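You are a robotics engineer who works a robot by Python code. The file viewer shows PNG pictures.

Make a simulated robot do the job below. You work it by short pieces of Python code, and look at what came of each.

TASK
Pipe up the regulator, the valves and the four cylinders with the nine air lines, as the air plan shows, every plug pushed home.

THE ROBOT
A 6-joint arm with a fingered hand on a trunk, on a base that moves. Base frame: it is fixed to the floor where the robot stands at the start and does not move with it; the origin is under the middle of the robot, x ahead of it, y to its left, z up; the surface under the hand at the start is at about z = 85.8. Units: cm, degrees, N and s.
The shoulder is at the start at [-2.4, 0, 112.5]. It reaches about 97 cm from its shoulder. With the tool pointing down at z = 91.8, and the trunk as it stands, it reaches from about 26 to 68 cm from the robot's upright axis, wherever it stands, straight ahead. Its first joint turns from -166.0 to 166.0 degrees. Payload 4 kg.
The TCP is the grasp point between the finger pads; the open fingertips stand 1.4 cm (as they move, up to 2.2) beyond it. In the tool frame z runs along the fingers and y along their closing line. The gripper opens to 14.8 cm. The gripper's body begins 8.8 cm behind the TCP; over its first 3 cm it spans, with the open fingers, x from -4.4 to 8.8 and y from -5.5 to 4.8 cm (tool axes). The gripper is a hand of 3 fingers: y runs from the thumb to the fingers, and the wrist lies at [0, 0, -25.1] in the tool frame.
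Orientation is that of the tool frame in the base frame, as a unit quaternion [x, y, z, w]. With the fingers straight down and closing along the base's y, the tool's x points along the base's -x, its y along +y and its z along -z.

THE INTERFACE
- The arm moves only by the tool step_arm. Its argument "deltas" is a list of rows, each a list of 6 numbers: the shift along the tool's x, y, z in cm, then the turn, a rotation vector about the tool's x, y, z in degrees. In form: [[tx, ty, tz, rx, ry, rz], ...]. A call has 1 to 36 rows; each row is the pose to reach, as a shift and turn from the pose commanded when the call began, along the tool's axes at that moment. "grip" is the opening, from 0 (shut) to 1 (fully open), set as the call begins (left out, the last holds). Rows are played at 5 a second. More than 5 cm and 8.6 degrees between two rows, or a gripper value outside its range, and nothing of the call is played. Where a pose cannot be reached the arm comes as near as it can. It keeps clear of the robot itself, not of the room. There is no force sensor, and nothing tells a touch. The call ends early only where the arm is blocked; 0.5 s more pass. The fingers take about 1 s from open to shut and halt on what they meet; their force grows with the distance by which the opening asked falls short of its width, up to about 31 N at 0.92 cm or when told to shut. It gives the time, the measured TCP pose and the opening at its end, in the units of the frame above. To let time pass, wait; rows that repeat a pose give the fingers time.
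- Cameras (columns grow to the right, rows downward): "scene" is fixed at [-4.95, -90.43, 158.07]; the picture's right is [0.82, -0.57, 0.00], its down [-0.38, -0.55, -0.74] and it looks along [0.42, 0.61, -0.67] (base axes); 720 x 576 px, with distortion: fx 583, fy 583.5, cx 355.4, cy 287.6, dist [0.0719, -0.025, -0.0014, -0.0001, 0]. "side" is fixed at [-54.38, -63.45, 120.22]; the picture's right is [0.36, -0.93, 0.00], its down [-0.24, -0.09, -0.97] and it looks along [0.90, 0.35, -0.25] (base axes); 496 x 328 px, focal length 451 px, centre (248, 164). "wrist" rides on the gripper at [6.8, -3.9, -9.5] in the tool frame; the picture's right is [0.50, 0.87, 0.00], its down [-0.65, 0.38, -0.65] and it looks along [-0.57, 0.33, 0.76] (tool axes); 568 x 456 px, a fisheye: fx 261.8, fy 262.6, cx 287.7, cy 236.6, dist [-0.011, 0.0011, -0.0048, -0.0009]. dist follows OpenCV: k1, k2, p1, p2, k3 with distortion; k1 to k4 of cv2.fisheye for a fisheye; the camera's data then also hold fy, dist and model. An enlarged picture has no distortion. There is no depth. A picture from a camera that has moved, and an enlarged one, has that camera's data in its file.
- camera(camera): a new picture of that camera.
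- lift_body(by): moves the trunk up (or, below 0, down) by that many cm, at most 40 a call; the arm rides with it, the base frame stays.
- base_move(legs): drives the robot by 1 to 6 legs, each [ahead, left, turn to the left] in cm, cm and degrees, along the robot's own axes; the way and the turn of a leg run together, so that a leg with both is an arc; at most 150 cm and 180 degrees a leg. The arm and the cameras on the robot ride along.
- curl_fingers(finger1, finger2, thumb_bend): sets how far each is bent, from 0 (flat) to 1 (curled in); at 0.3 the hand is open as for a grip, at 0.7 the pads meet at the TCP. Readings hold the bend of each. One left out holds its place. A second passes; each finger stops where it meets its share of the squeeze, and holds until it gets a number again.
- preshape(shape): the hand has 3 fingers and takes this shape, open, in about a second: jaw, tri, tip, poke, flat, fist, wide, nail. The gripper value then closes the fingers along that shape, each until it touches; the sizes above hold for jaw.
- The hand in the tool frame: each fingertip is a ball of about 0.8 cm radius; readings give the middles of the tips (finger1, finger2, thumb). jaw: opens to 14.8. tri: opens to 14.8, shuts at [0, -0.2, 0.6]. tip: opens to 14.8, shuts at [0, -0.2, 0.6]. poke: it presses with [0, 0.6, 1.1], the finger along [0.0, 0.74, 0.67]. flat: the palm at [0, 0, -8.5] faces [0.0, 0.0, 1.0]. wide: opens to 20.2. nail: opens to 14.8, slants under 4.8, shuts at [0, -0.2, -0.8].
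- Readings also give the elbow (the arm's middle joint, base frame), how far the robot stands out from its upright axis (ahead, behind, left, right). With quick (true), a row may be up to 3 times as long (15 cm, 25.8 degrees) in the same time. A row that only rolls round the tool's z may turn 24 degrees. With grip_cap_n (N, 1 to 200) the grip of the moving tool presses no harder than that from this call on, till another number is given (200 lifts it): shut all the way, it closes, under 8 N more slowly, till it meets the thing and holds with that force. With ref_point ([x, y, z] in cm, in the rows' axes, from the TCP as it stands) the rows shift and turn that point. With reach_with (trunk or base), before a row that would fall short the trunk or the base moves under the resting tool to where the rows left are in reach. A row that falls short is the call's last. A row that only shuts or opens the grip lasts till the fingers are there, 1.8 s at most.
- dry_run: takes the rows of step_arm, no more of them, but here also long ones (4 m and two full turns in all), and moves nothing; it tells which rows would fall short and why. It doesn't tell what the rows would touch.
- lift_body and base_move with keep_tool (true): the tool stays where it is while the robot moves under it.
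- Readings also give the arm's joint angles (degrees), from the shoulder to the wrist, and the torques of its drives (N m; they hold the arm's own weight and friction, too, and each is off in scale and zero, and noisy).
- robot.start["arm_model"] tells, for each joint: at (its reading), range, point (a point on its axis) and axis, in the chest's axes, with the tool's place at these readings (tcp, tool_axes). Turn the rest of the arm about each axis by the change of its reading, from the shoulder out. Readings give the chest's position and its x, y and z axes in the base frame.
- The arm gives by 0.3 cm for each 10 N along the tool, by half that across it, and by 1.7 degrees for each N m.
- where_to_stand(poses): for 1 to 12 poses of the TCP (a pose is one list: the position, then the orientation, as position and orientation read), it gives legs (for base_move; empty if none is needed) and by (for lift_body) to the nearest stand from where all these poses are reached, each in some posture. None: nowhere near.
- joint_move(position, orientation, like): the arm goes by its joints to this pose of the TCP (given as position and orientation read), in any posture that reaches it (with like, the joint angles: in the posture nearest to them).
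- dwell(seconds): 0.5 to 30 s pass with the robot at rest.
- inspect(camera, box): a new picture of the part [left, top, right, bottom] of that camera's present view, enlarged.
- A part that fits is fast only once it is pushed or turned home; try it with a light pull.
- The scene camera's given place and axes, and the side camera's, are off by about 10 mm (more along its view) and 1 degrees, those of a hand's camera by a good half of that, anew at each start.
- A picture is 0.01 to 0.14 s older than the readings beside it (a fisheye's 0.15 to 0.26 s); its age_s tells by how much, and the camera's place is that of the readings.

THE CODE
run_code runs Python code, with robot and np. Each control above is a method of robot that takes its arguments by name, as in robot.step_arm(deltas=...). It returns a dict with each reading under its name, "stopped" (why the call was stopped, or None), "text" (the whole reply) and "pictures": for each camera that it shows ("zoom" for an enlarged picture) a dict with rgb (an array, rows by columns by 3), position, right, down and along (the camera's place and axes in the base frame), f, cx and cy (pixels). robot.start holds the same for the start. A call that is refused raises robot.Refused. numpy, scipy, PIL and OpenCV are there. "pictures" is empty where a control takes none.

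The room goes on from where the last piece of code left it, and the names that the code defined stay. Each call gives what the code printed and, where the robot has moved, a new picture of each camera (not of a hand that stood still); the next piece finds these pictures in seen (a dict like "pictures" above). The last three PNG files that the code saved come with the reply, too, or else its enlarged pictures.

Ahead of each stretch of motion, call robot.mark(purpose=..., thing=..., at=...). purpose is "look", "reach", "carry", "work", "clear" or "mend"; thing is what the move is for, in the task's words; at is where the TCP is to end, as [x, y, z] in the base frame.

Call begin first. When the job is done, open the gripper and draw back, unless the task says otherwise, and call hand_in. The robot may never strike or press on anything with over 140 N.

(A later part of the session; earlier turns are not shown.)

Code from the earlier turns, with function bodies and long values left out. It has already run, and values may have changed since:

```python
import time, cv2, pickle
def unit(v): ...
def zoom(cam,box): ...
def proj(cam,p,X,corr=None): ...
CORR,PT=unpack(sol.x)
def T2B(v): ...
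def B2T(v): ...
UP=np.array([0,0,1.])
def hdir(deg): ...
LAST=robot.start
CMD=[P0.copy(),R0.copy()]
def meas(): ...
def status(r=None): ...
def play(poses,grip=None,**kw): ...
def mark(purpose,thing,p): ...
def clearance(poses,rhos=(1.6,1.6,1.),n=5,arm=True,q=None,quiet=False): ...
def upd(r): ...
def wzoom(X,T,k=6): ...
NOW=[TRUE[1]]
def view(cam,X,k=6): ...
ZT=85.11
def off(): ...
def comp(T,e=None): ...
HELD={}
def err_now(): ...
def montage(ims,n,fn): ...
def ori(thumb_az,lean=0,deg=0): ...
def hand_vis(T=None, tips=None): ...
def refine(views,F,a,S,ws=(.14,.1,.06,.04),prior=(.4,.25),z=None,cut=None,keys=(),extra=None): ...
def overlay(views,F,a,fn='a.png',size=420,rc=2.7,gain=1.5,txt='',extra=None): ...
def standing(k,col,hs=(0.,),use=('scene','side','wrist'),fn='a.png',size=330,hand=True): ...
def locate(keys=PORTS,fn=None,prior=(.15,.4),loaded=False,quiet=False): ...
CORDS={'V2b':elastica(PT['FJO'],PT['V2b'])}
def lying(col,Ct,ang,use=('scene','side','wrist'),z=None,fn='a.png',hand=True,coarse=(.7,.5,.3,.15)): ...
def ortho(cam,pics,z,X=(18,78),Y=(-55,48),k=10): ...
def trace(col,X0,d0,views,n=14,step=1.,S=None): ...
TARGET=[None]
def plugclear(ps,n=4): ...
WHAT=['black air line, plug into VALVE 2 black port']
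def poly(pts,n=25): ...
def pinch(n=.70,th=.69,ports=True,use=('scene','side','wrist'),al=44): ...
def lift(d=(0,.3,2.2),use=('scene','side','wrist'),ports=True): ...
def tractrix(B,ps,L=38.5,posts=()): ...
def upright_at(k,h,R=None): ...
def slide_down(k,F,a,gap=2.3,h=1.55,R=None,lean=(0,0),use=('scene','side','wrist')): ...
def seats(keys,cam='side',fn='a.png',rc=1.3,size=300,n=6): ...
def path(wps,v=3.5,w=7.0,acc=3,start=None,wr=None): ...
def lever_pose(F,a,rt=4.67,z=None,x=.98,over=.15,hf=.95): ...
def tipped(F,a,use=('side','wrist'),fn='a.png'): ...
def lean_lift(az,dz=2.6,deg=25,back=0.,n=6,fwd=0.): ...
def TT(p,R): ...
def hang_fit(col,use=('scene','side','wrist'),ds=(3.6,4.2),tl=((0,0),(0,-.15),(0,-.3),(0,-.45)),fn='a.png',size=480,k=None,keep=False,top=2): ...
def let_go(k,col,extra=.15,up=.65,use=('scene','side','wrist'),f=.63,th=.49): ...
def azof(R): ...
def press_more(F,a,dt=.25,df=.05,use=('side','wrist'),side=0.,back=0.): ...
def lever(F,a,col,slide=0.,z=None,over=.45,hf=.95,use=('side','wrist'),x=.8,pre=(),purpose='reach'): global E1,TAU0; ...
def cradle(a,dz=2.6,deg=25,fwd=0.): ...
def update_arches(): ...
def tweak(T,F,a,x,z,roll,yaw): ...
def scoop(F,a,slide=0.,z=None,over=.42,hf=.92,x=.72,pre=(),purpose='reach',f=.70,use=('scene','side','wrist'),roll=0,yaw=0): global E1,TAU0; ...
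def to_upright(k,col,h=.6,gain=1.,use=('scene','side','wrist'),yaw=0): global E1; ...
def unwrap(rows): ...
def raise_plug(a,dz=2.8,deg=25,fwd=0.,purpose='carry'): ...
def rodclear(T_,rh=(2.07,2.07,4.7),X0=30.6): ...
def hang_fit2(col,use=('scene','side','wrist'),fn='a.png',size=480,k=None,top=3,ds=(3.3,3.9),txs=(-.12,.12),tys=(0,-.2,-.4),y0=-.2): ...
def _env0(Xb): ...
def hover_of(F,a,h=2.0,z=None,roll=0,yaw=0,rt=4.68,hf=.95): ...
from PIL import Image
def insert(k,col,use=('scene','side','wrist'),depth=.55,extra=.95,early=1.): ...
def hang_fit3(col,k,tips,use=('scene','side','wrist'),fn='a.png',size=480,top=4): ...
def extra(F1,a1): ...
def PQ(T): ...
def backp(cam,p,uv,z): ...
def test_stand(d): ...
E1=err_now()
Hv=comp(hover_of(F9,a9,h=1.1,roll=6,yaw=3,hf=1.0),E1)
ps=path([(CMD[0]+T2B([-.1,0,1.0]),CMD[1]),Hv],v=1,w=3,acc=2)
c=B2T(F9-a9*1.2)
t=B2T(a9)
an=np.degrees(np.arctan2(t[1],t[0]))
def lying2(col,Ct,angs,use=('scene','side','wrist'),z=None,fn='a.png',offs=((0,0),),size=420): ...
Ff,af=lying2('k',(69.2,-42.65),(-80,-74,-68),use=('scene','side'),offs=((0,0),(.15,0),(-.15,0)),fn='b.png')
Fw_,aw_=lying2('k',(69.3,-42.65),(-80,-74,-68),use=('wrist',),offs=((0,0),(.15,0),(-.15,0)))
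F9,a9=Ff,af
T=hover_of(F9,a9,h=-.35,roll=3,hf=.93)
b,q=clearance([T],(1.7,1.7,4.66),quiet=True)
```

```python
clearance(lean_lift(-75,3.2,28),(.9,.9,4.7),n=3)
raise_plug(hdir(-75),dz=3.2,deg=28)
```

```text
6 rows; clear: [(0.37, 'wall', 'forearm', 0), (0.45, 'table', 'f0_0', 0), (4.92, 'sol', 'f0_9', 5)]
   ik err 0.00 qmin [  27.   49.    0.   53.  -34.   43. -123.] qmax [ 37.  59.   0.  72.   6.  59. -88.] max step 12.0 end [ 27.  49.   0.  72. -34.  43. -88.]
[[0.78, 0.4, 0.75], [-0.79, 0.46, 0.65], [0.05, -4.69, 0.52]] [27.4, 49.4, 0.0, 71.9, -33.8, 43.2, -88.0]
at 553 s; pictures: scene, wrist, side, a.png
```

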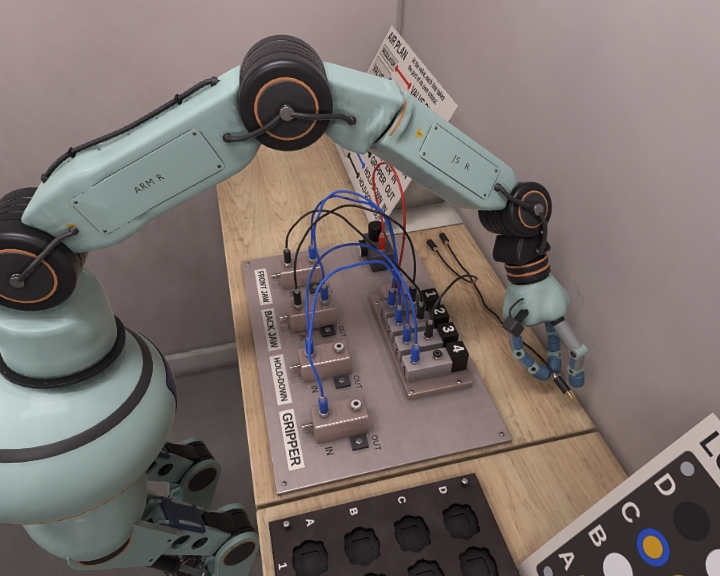

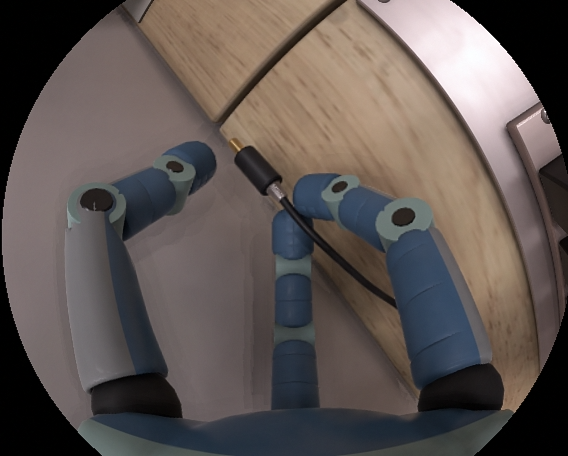

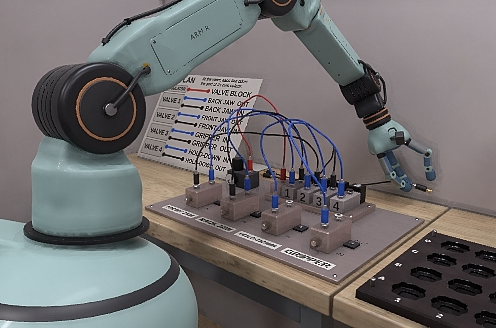

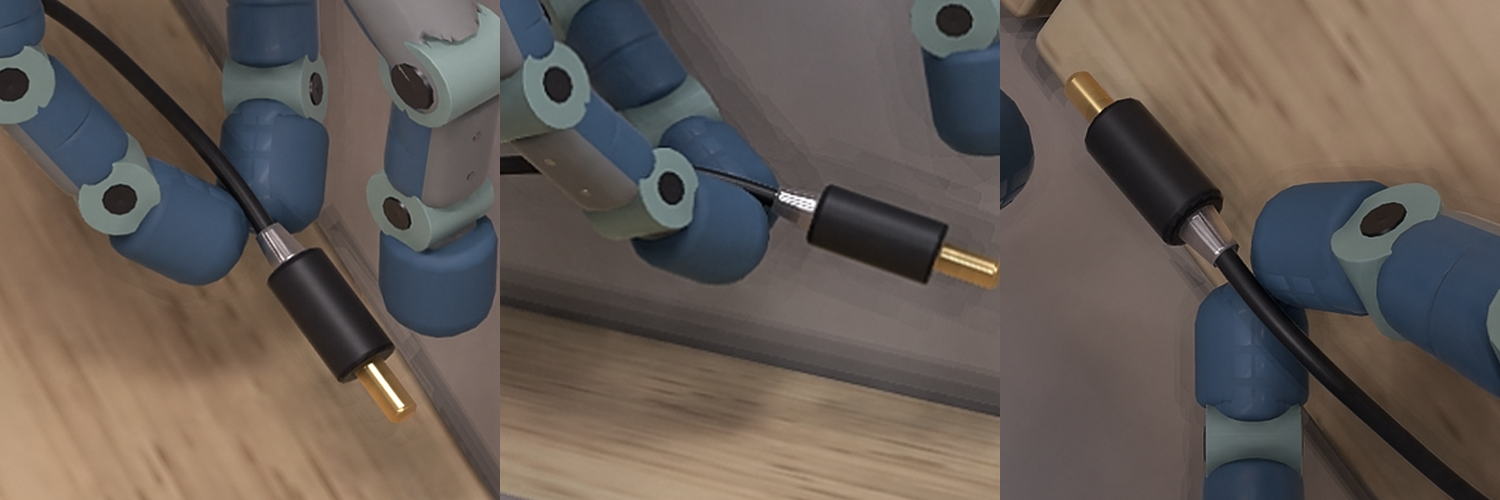

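```python
upd(robot.curl_fingers(thumb_bend=.697)); status(); NOW[0]=(meas()[0]+T2B([0,.15,0]),meas()[1]); F,a=hang_fit2('k',ds=(3.3,3.8),tys=(-.1,-.3),use=('scene','side'))
V=[('scene',zoom('scene',[405,230,505,345])),('side',zoom('side',[285,130,385,205]))]
c=trace('k',PT['V3k']+[0,0,3.3],UP,V,n=30,step=1.0); c=np.array(c if not isinstance(c,tuple) else c[0]); print(B2T(c)[::2].round(1))
ims=[]
for cam,p in V:
    im=p['rgb'].copy()
    for q in proj(cam,p,c): cv2.circle(im,(int(q[0]),int(q[1])),2,(0,255,0),-1)
    ims.append(im)
montage(ims,2,'b.png')
```

```text
t 554.6 stopped None TCP(table) [ 68.63 -40.29  90.14] err [ 0.13 -0.04  0.08] [ 0.   -0.21  0.01] gap 0.21 bend [0.69, 0.69, 0.69]
   tips [[0.72, 0.6, 0.6], [-0.72, 0.51, 0.6], [0.01, -0.91, 0.57]] q [27.4, 49.4, 0.0, 71.8, -33.8, 43.2, -88.0] tau [0.7, -25.0, -0.22, -4.71, -0.4, -0.04, -0.05]
  152 [55, 32, 0, 56, 35, 0] tip [ 68.7  -43.79  86.51] axis [ 0.048 -0.704 -0.708] F [ 0.9  -1.02  3.71] [ 0.19 -0.26  0.95]
  99 [55, 16, 1, 58, 33, 0] tip [ 69.06 -43.64  86.42] axis [ 0.183 -0.646 -0.741] F [ 0.7  -0.97  3.76] [ 0.04 -0.22  0.97]
  88 [56, 27, 3, 58, 28, 2] tip [ 68.85 -43.47  86.28] axis [ 0.106 -0.566 -0.818] F [ 0.79 -0.86  3.74] [ 0.1  -0.1   0.99]
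[[ 53.1 -29.7  94.3]
 [ 53.3 -29.9  96.3]
 [ 53.2 -29.9  98.3]
 [ 52.4 -29.9 100.1]
 [ 51.6 -31.  101.6]
 [ 50.7 -32.3 102.9]
 [ 50.  -33.6 104.3]
 [ 49.4 -35.  105.6]
 [ 48.9 -36.3 106.9]
 [ 48.3 -37.7 108.2]
 [ 47.7 -39.1 109.6]
 [ 47.2 -40.5 110.9]
 [ 46.6 -41.9 112.2]
 [ 46.  -43.3 113.6]
 [ 45.5 -44.7 114.9]
 [ 44.9 -46.  116.2]]
at 555 s; pictures: scene, wrist, side, a.png, b.png
```

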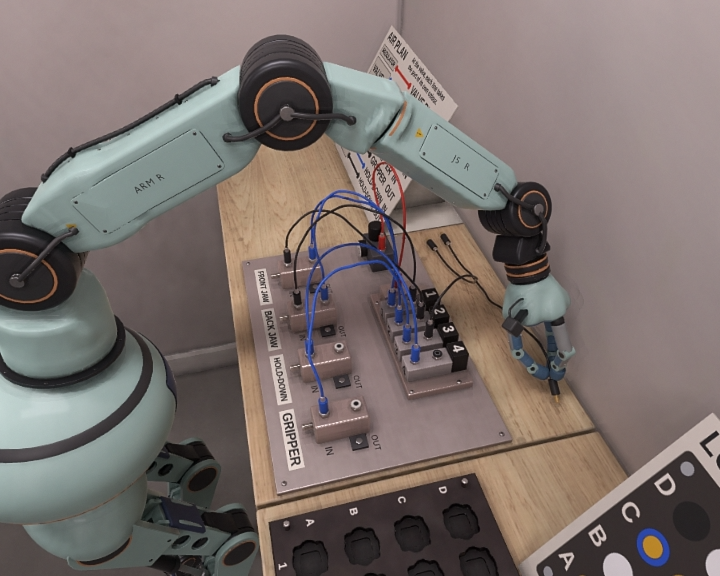

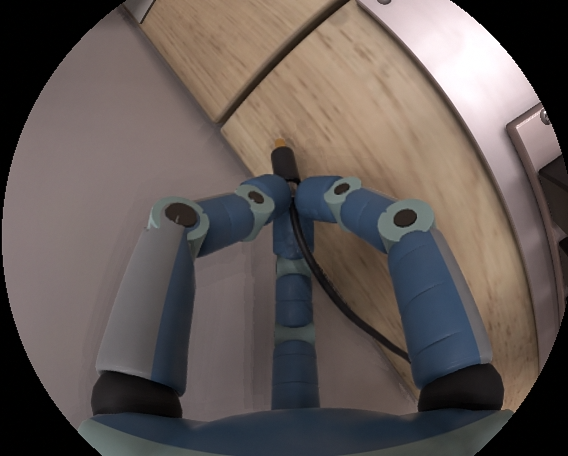

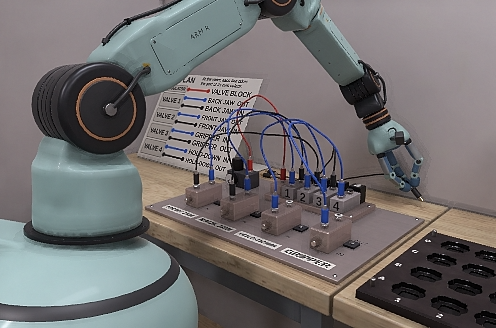

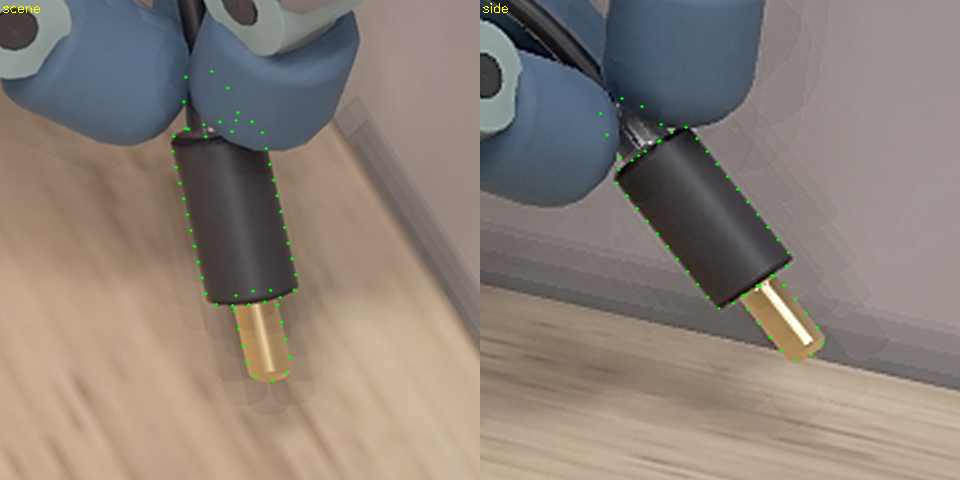

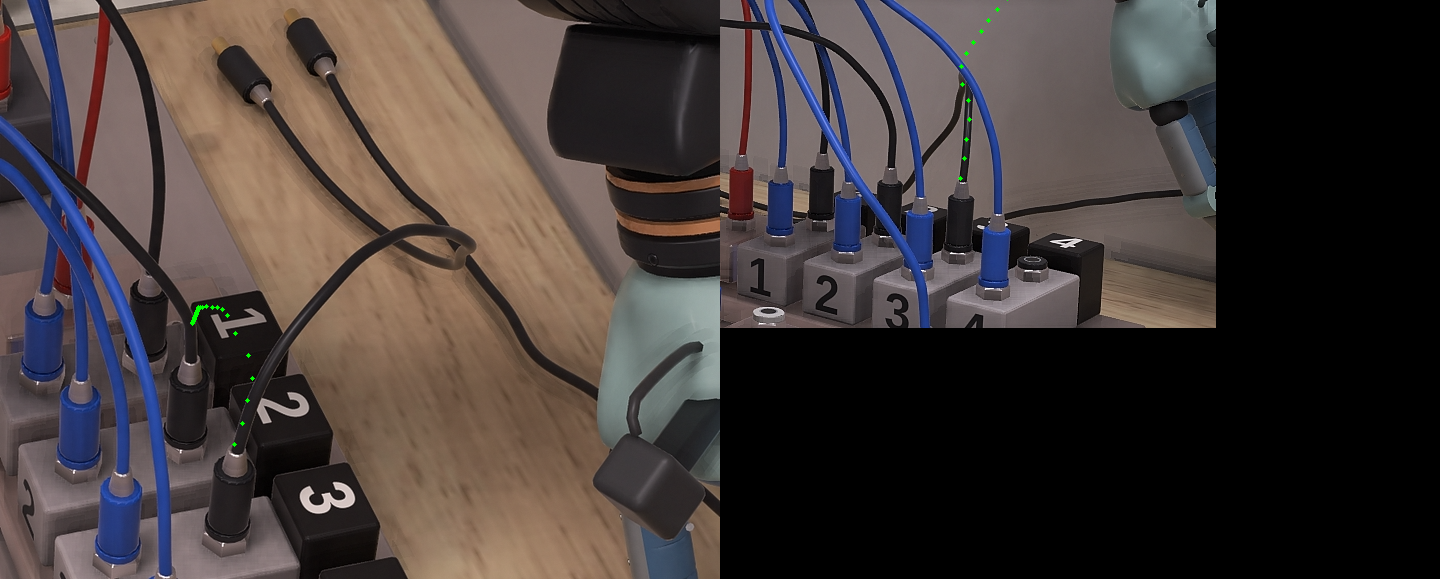

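```python
cord=T2B(np.array([(53.1,-29.7,94.2),(53.6,-29.5,96.5),(55,-28.7,98.4),(57.5,-27.3,99),(60.3,-25.6,97.7),(62.5,-23.5,94.7),(63.8,-20.5,90.8),(64.6,-16,87.2),(64.4,-10,85.4),(63.7,-4.2,85.7)])); CORDS['tmp']=np.array([cord[i]+(cord[i+1]-cord[i])*t for i in range(len(cord)-1) for t in(0,.33,.66)])
ims=[]
for cam,p in V:
    im=p['rgb'].copy()
    for q in proj(cam,p,CORDS['tmp']): cv2.circle(im,(int(q[0]),int(q[1])),2,(0,255,0),-1)
    ims.append(im)
montage(ims,2,'b.png')
HELD['F'],HELD['a']=np.array([-.1,-.85,3.8]),unit(np.array([-.03,-.22,1]))
for az in (-105,-115,-125,-135):
    T=upright_at('V4k',-1.1,ori(az)); b,q=clearance([T],(.9,.9,.9),q=np.array([38,29,0,100,27,48,-110]),quiet=True); print(az,sorted([(v[0],k,v[1]) for k,v in b.items()])[:4],q.round(0))
```

```text
-105 [(-0.12, 'cordV4b', 'f0_9'), (1.58, 'plugV4b', 'f0_2'), (2.07, 'cordV3b', 'f0_5'), (2.13, 'plugV3k', 'f0_2')] [  41.   31.    0.   96.   22.   52. -109.]
-115 [(0.28, 'cordV4b', 'f0_10'), (1.84, 'plugV3k', 'f0_3'), (1.88, 'plugV4b', 'f0_2'), (1.91, 'cordV3b', 'f0_6')] [  41.   30.    0.   98.   23.   49. -100.]
-125 [(0.69, 'cordV4b', 'f0_10'), (1.54, 'plugV3k', 'f0_3'), (1.55, 'cordtmp', 'f0_4'), (1.87, 'plugV4b', 'f2_2')] [ 41.  29.   0. 100.  24.  46. -91.]
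-135 [(1.12, 'cordV4b', 'f0_11'), (1.17, 'cordtmp', 'f0_4'), (1.3, 'plugV3k', 'f0_4'), (1.58, 'plugV4b', 'f2_3')] [ 40.  28.   0. 102.  25.  43. -82.]
at 555 s; pictures: b.png
```

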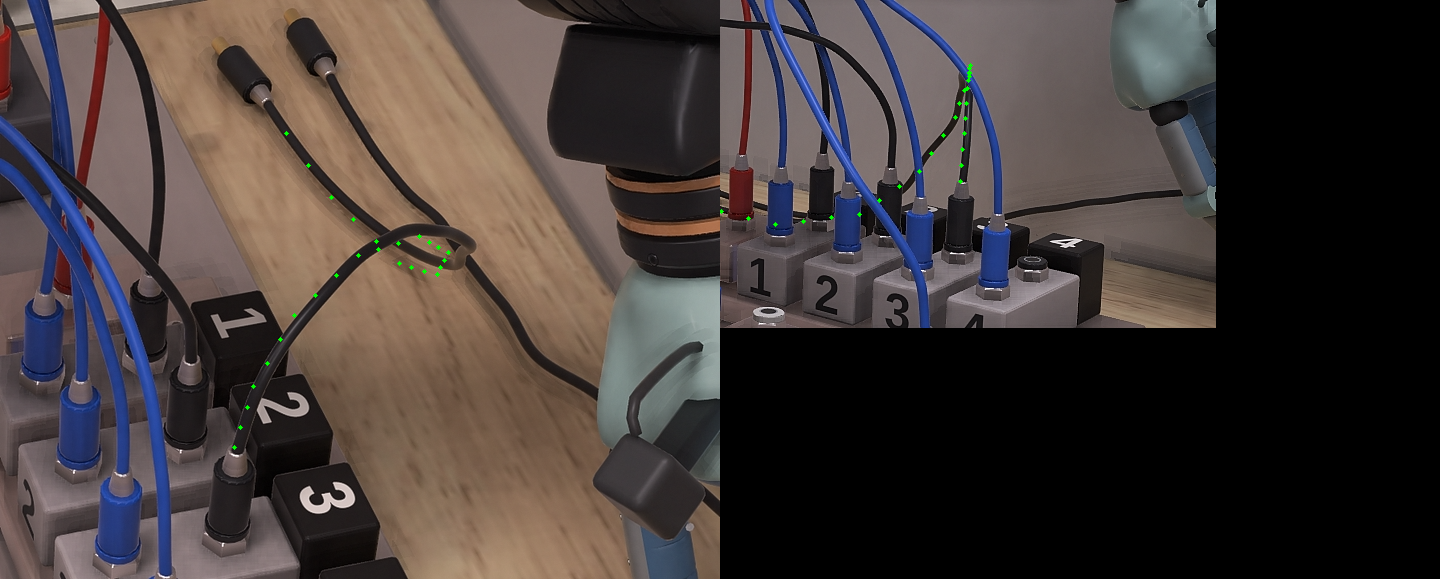

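```python
H=comp(upright_at('V4k',1.1,ori(-122)),(T2B([.05,.12,-.05]),np.eye(3))); print(B2T(H[0]).round(2))
wps=[TT((66.8,-37.8,94.6),ori(-86,105,19)),TT((62,-35.3,98),ori(-104,110,5)),TT((56.6,-34.5,98.3),ori(-117,-110,8)),H]
ps=path(wps,v=2.0,w=5.2,acc=3); b,q=clearance(ps,(.9,.9,.9),n=6); plugclear(ps)
mark('carry',WHAT[0],H[0]); play(ps+ps[-1:]*2,grip=0,grip_cap_n=7.5); status(); E1=off(); NOW[0]=(CMD[0]+E1[0],E1[1]@CMD[1]); TARGET[0]='V4k'; locate(); F,a=hang_fit2('k',k='V4k',ds=(3.1,3.5))
```

```text
[ 53.05 -34.03  97.29]
16 rows; clear: [(0.77, 'cordV4b', 'f0_8', 15), (1.94, 'wall', 'f1_8', 0), (2.34, 'cordtmp', 'f0_3', 14), (2.55, 'cordV3b', 'f0_6', 15), (2.67, 'plugV4b', 'f2_0', 15), (2.97, 'plugV3k', 'f0_1', 15)]
   ik err 0.00 qmin [ 27.  27.   0.  69. -33.  44. -93.] qmax [ 41.  49.   0.  99.  23.  58. -87.] max step 5.0 end [ 41.  27.   0.  99.  23.  50. -93.]
   plug: [(1.24, 'portV4k'), (1.48, 'table'), (1.83, 'sol'), (2.09, 'valves')]
t 558.5 stopped None TCP(table) [ 53.07 -34.26  97.36] err [ 0.02 -0.23  0.07] [ 0.19 -0.12  0.05] gap 0.15 bend [0.7, 0.71, 0.68]
   tips [[0.72, 0.45, 0.6], [-0.44, 0.29, 0.59], [-0.02, -0.98, 0.5]] q [41.3, 27.2, 0.0, 98.7, 23.4, 49.8, -93.3] tau [0.33, -18.43, -0.22, -4.83, 0.17, 0.06, 0.0]
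   target hole 0.70 [266.5 308.2] 
located by 1 ports: true-cmd [0.03 0.03 0.12] [ 0.4  -0.14  0.05] res 0.1
  150 [13, 20, 0, 57, 32, 1, 42, 18, 0] tip [-1.01  0.28  1.19] axis [-0.124  0.069 -0.99 ] F [ 0.77 -1.1   3.86] [ 0.11 -0.23  0.97]
  149 [13, 20, 0, 57, 32, 2, 42, 18, 0] tip [-1.02  0.27  1.19] axis [-0.128  0.065 -0.99 ] F [ 0.77 -1.1   3.86] [ 0.11 -0.23  0.97]
  147 [13, 20, 0, 57, 32, 2, 41, 16, 0] tip [-1.02  0.27  1.19] axis [-0.129  0.06  -0.99 ] F [ 0.77 -1.1   3.86] [ 0.11 -0.24  0.97]
at 559 s; pictures: scene, wrist, side, a.png
```

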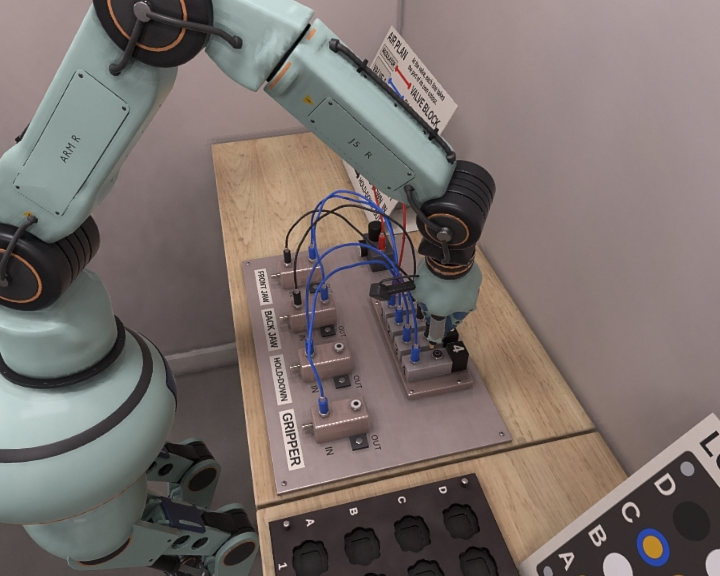

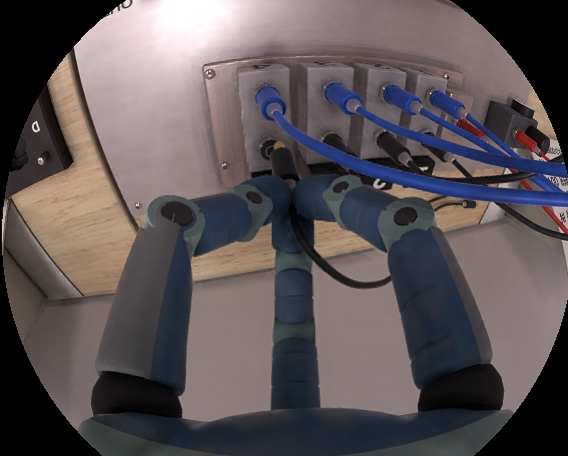

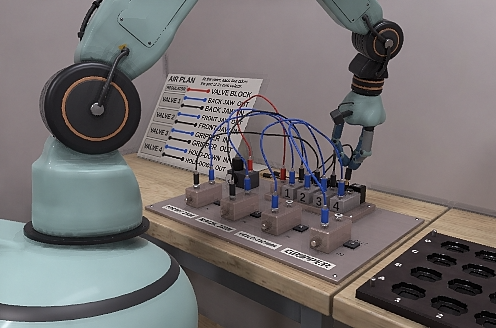

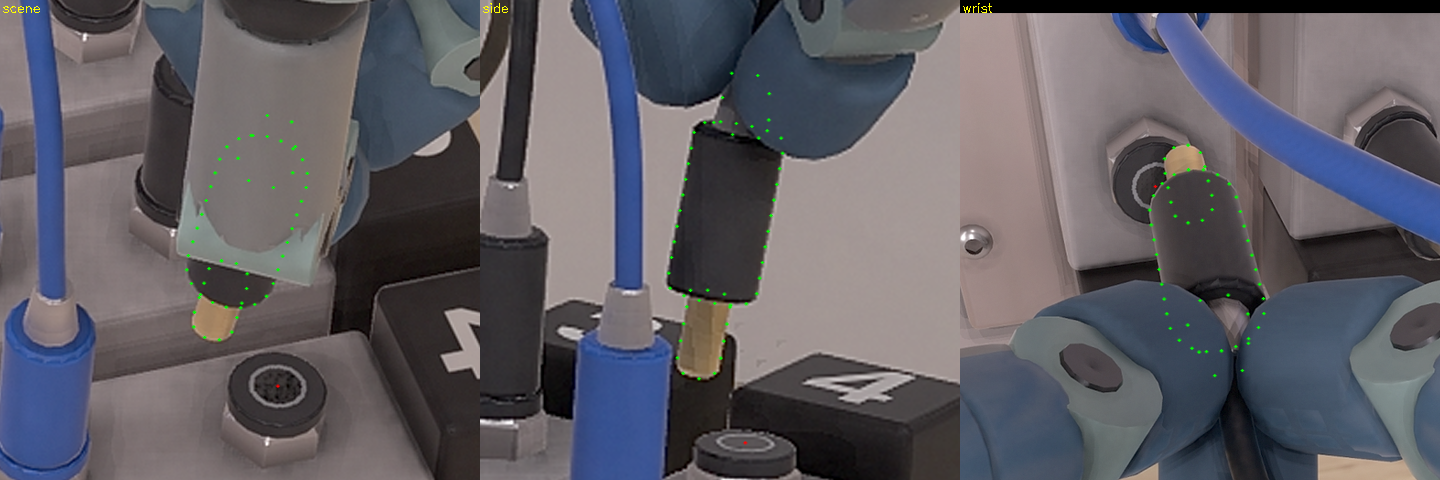

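```python
F,a=to_upright('V4k','k',h=.55,gain=1.0,yaw=-5); print(LAST['fingertips']); F2,a2=hang_fit('k',use=('scene','side'),k='V4k',keep=True,fn='b.png'); T=NOW[0]; print('boot end',((F2-a2*3.18-T[0])@T[1]).round(2))
```

```text
4 rows; clear: [(0.65, 'cordV4b', 'f0_10', 3), (1.66, 'cordtmp', 'f0_4', 3), (2.0, 'cordV3b', 'f0_8', 3), (2.34, 'plugV3k', 'f0_2', 3)]
   ik err 0.00 qmin [ 40.  23.   0. 100.  23.  36. -93.] qmax [ 41.  26.   0. 107.  26.  48. -92.] max step 5.0 end [ 40.  23.   0. 107.  26.  36. -92.]
   target hole 0.70 [284.9 314.9] 
located by 1 ports: true-cmd [-0.01 -0.02  0.12] [ 0.43 -0.11  0.04] res 0.0
  149 [18, 21, 0, 56, 31, 1, 40, 19, 0] tip [-0.04 -0.01  0.56] axis [-0.017  0.001 -1.   ] F [ 0.77 -1.06  3.87] [ 0.12 -0.24  0.96]
  149 [18, 20, 0, 56, 31, 1, 40, 17, 0] tip [-0.05 -0.03  0.56] axis [-0.033 -0.01  -0.999] F [ 0.76 -1.06  3.87] [ 0.13 -0.25  0.96]
[[0.72, 0.45, 0.6], [-0.44, 0.29, 0.59], [-0.02, -0.98, 0.5]]
  109 [18, 21, 0, 56, 32, 1] tip [-0.06 -0.02  0.54] axis [-0.06  -0.024 -0.998] F [ 0.76 -1.03  3.89] [ 0.14 -0.28  0.95]
  108 [19, 21, 0, 56, 32, 1] tip [-0.07 -0.04  0.55] axis [-0.06  -0.03  -0.998] F [ 0.76 -1.04  3.89] [ 0.14 -0.28  0.95]
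boot end [ 0.3  -0.14  0.88]
at 560 s; pictures: scene, wrist, side, a.png, b.png
```

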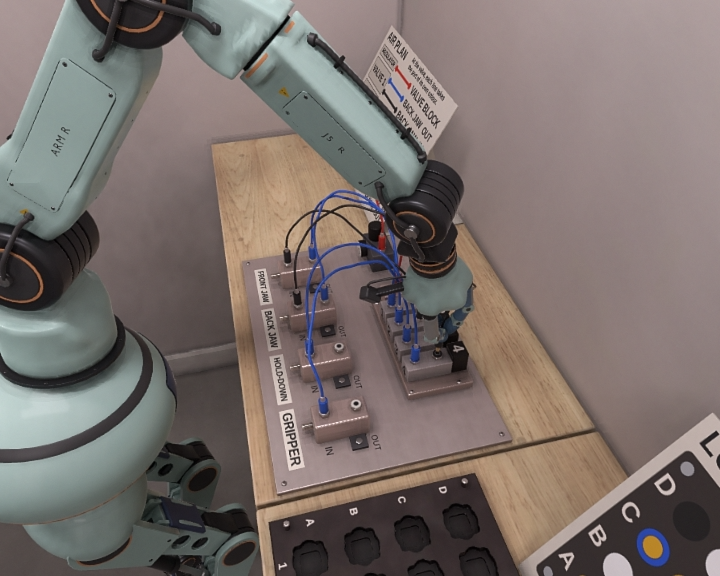

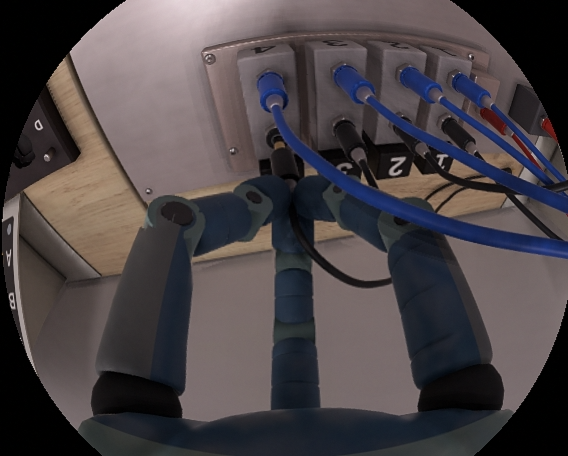

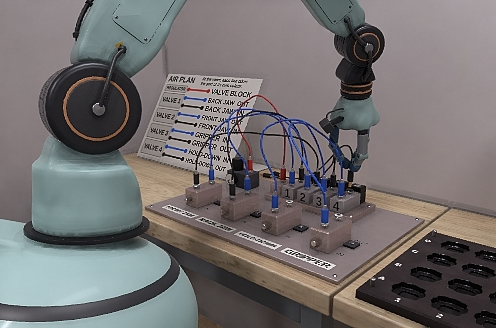

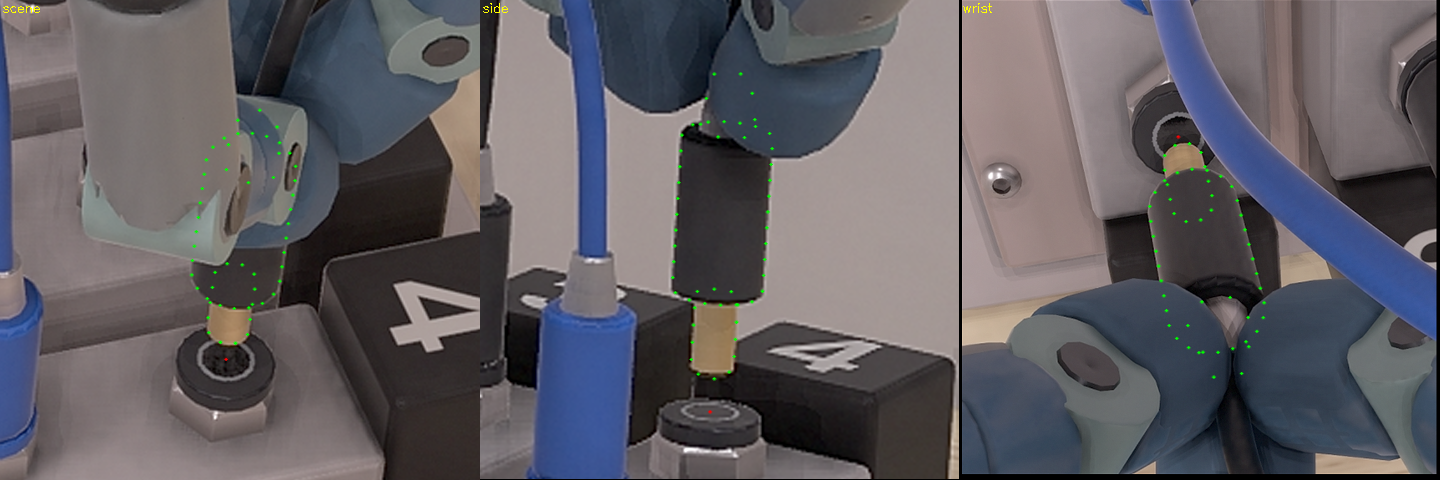

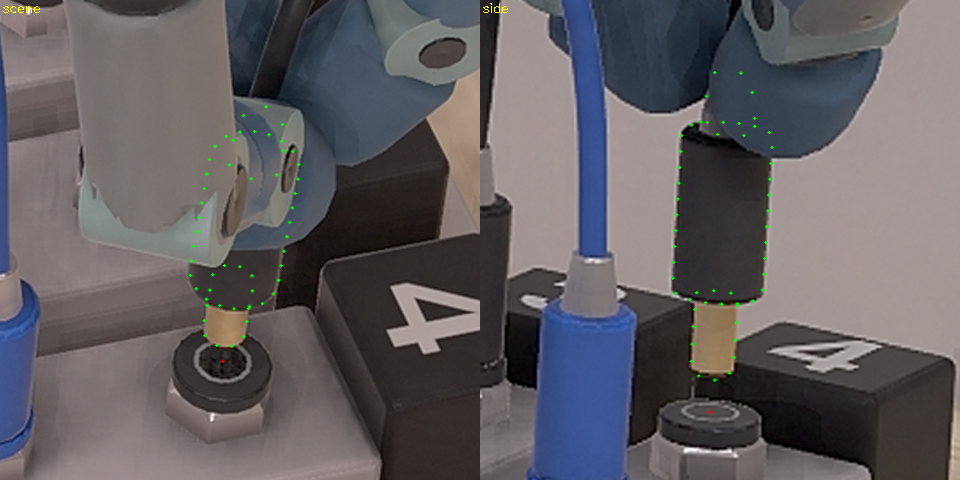

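```python
F,a=insert('V4k','k',extra=1.0,early=0.)
```

```text
tips [[0.72, 0.45, 0.6], [-0.44, 0.29, 0.59], [-0.02, -0.98, 0.5]] force [-0.  -0.   3.2]
  76 [15, 1, 0, 54, 10, 3, 26, 0, 0] tip-port [ 0.01  0.   -0.41] axis [ 0.037  0.012 -0.999]
  74 [16, 2, 0, 55, 12, 1, 25, 0, 0] tip-port [ 0.03 -0.01 -0.4 ] axis [ 0.049  0.012 -0.999]
  73 [15, 2, 0, 56, 12, 1, 25, 0, 0] tip-port [ 0.02  0.   -0.39] axis [ 0.049  0.015 -0.999]
t 563.4 stopped None TCP(table) [ 53.47 -34.2   94.52] err [-0.01 -0.24  0.65] [-0.17  0.09  0.27] gap 0.31 bend [0.71, 0.72, 0.68]
   tips [[0.46, 0.72, 0.45], [-0.28, 0.17, 0.53], [0.0, -0.96, 0.48]] q [39.6, 26.1, 0.0, 107.0, 27.1, 33.8, -93.7] tau [-2.55, -10.47, -0.19, 0.41, 0.23, 0.77, 0.0]
push [-0.7 -4.  14.3]
V4k face - port [-0.05 -0.1  -0.05] axis [ 0.081 -0.064 -0.995] [6, 0, 0, 47, 0, 0, 9, 0, 0] score 31
at 563 s; pictures: scene, wrist, side, b.png, a.png
```

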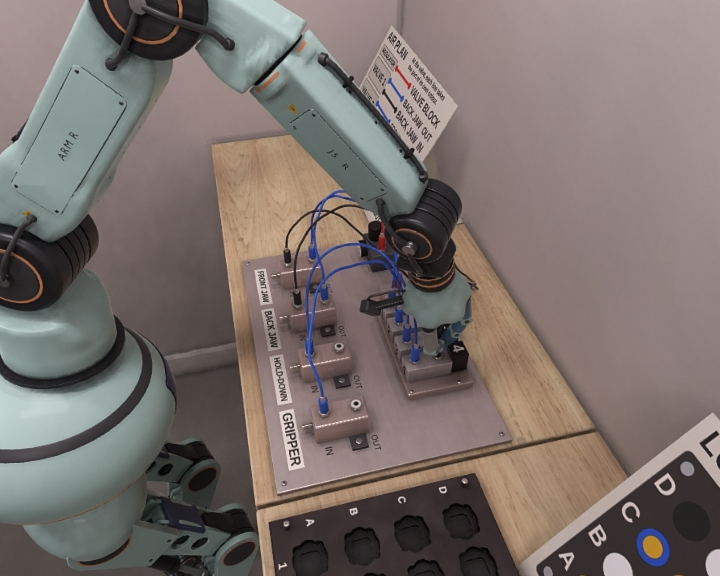

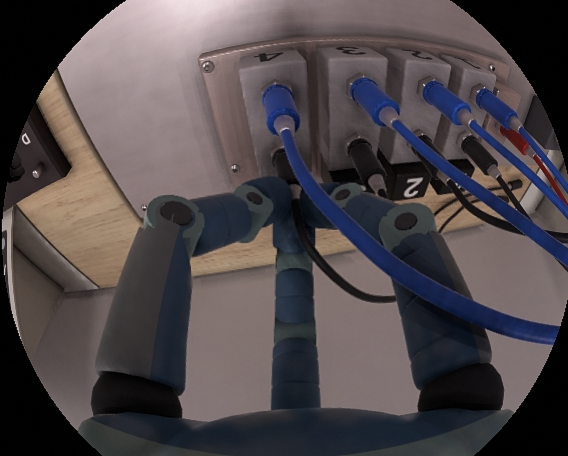

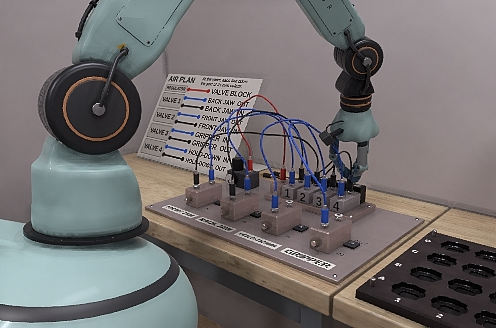

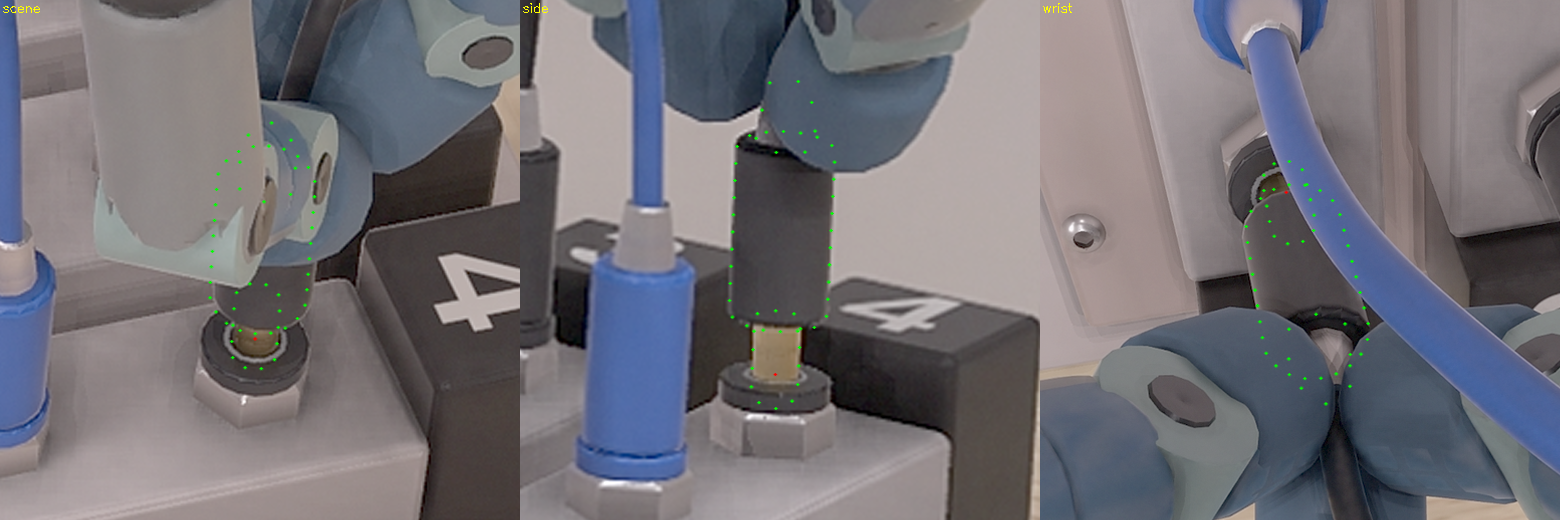

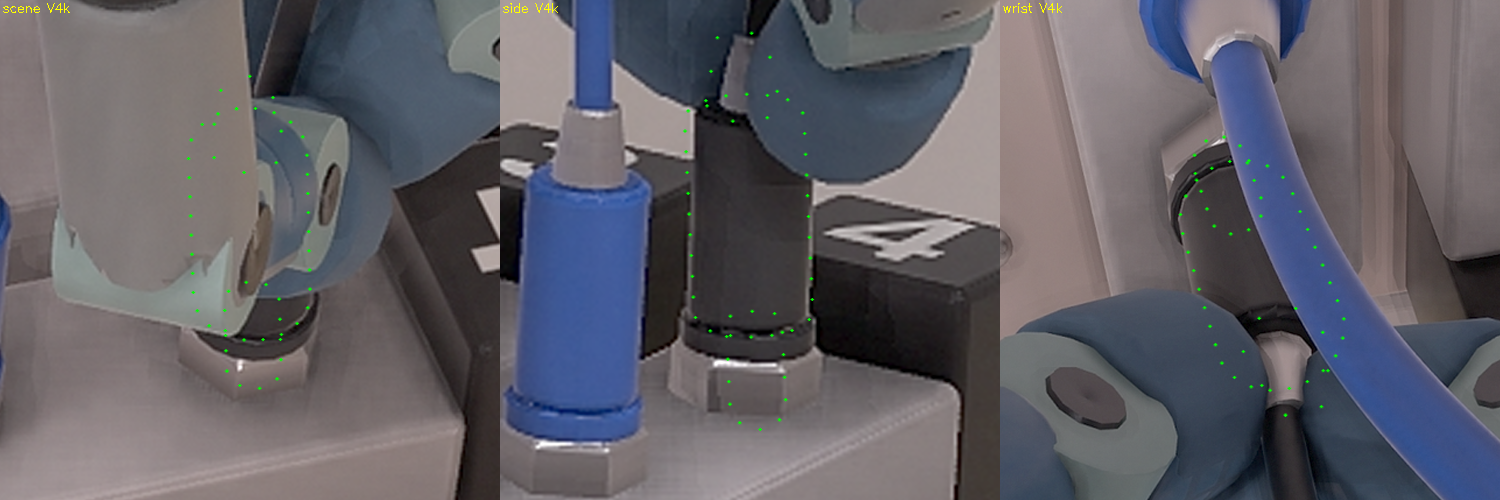

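```python
clearance([(CMD[0]+[0,0,.75],CMD[1])],(2.2,2.2,4.7),n=5)
F,a=let_go('V4k','k',extra=0,up=.75); status()
```

```text
1 rows; clear: [(0.14, 'cordV4b', 'f0_12', 0), (0.47, 'cordV3b', 'f0_8', 0), (0.6, 'plugV3k', 'f0_2', 0), (0.8, 'cordtmp', 'f0_3', 0), (1.45, 'plugV3b', 'f0_4', 0)]
   ik err 0.00 qmin [ 39.  26.   0. 107.  27.  34. -93.] qmax [ 39.  26.   0. 107.  27.  34. -93.] max step 0 end [ 39.  26.   0. 107.  27.  34. -93.]
[[1.81, 1.03, 0.61], [-1.85, 0.97, 0.57], [-0.01, -4.63, 0.62]]
V4k face - port [-0.08 -0.07  0.02] axis [ 0.033 -0.02  -0.999] [31, 0, 5, 62, 0, 11, 35, 0, 5] score 95
t 565.3 stopped None TCP(table) [ 53.62 -34.17  94.72] err [ 0.14 -0.2   0.1 ] [0.18 0.16 0.31] gap 4.48 bend [0.63, 0.63, 0.5]
   tips [[1.81, 1.03, 0.61], [-1.85, 0.97, 0.57], [-0.01, -4.63, 0.62]] q [39.7, 25.9, 0.0, 106.8, 27.3, 34.4, -93.8] tau [0.46, -17.68, -0.4, -4.08, 0.17, -0.15, -0.04]
at 565 s; pictures: scene, wrist, side, a.png
```

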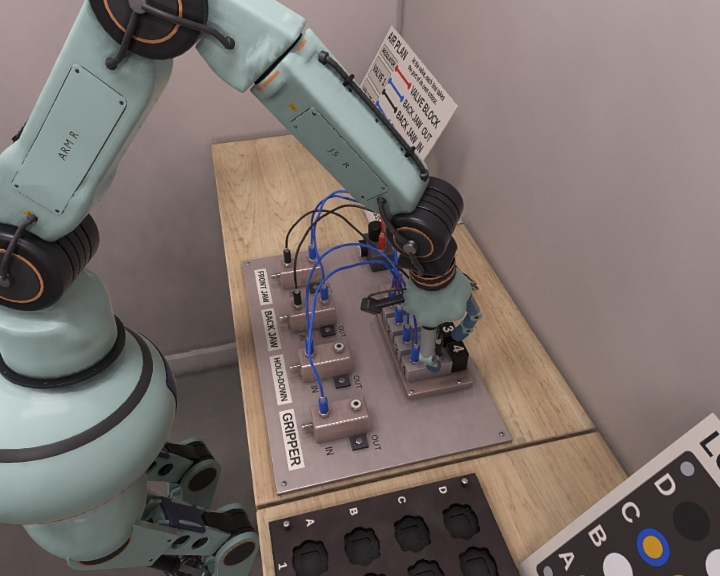

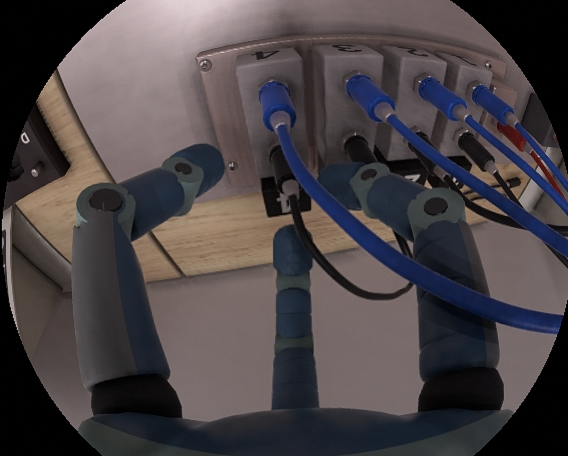

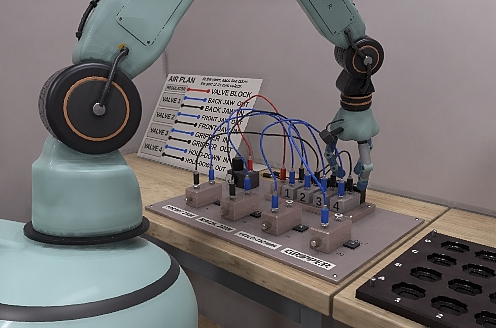

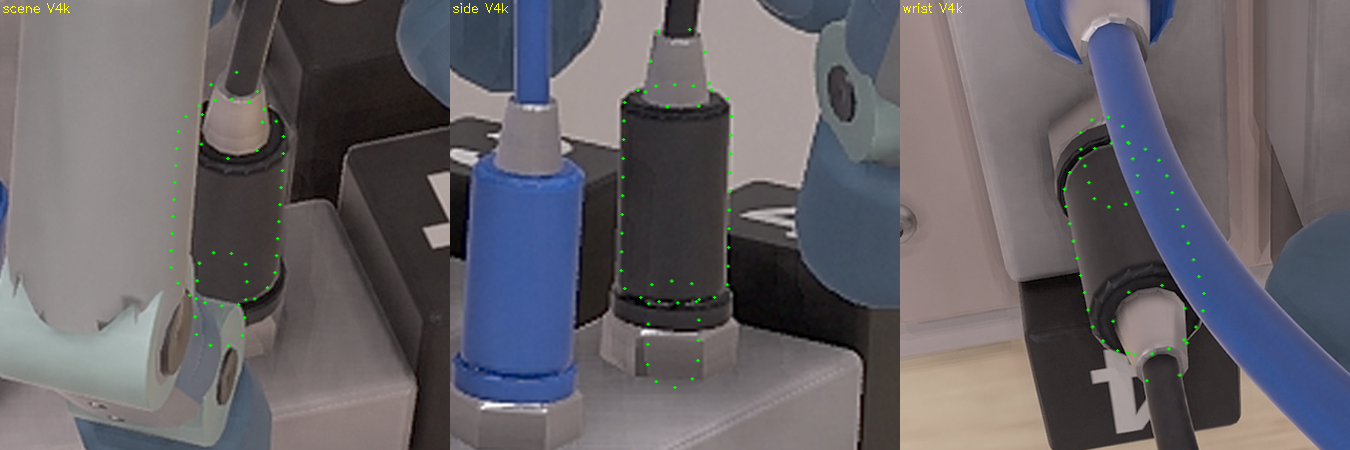

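```python
NOW[0]=(meas()[0]+T2B([0,.2,0]),meas()[1])
X=T2B([65,-5,85.8]); p=wzoom(X,NOW[0],4); Image.fromarray(ortho('wrist',[p],ZT+.5,X=(58,73),Y=(-18,5),k=36)).save('top.png')
z2=zoom('side',[255,155,345,205]); Image.fromarray(cv2.resize(z2['rgb'],None,fx=2.2,fy=2.2)).save('b.png'); Image.fromarray(cv2.resize(p['rgb'],None,fx=1.5,fy=1.5)).save('a.png')
standing('V4k','k',(0.,),('side',),fn=None); standing('V3k','k',(0.,),('side',),fn=None)
```

```text
V4k face - port [-0.01  0.02 -0.04] axis [ 0.017 -0.021 -1.   ] [62, 0, 13] score 51
V3k face - port [-0.01  0.03 -0.03] axis [-0.043  0.025 -0.999] [57, 0, 5] score 47
at 565 s; pictures: top.png, b.png, a.png
```

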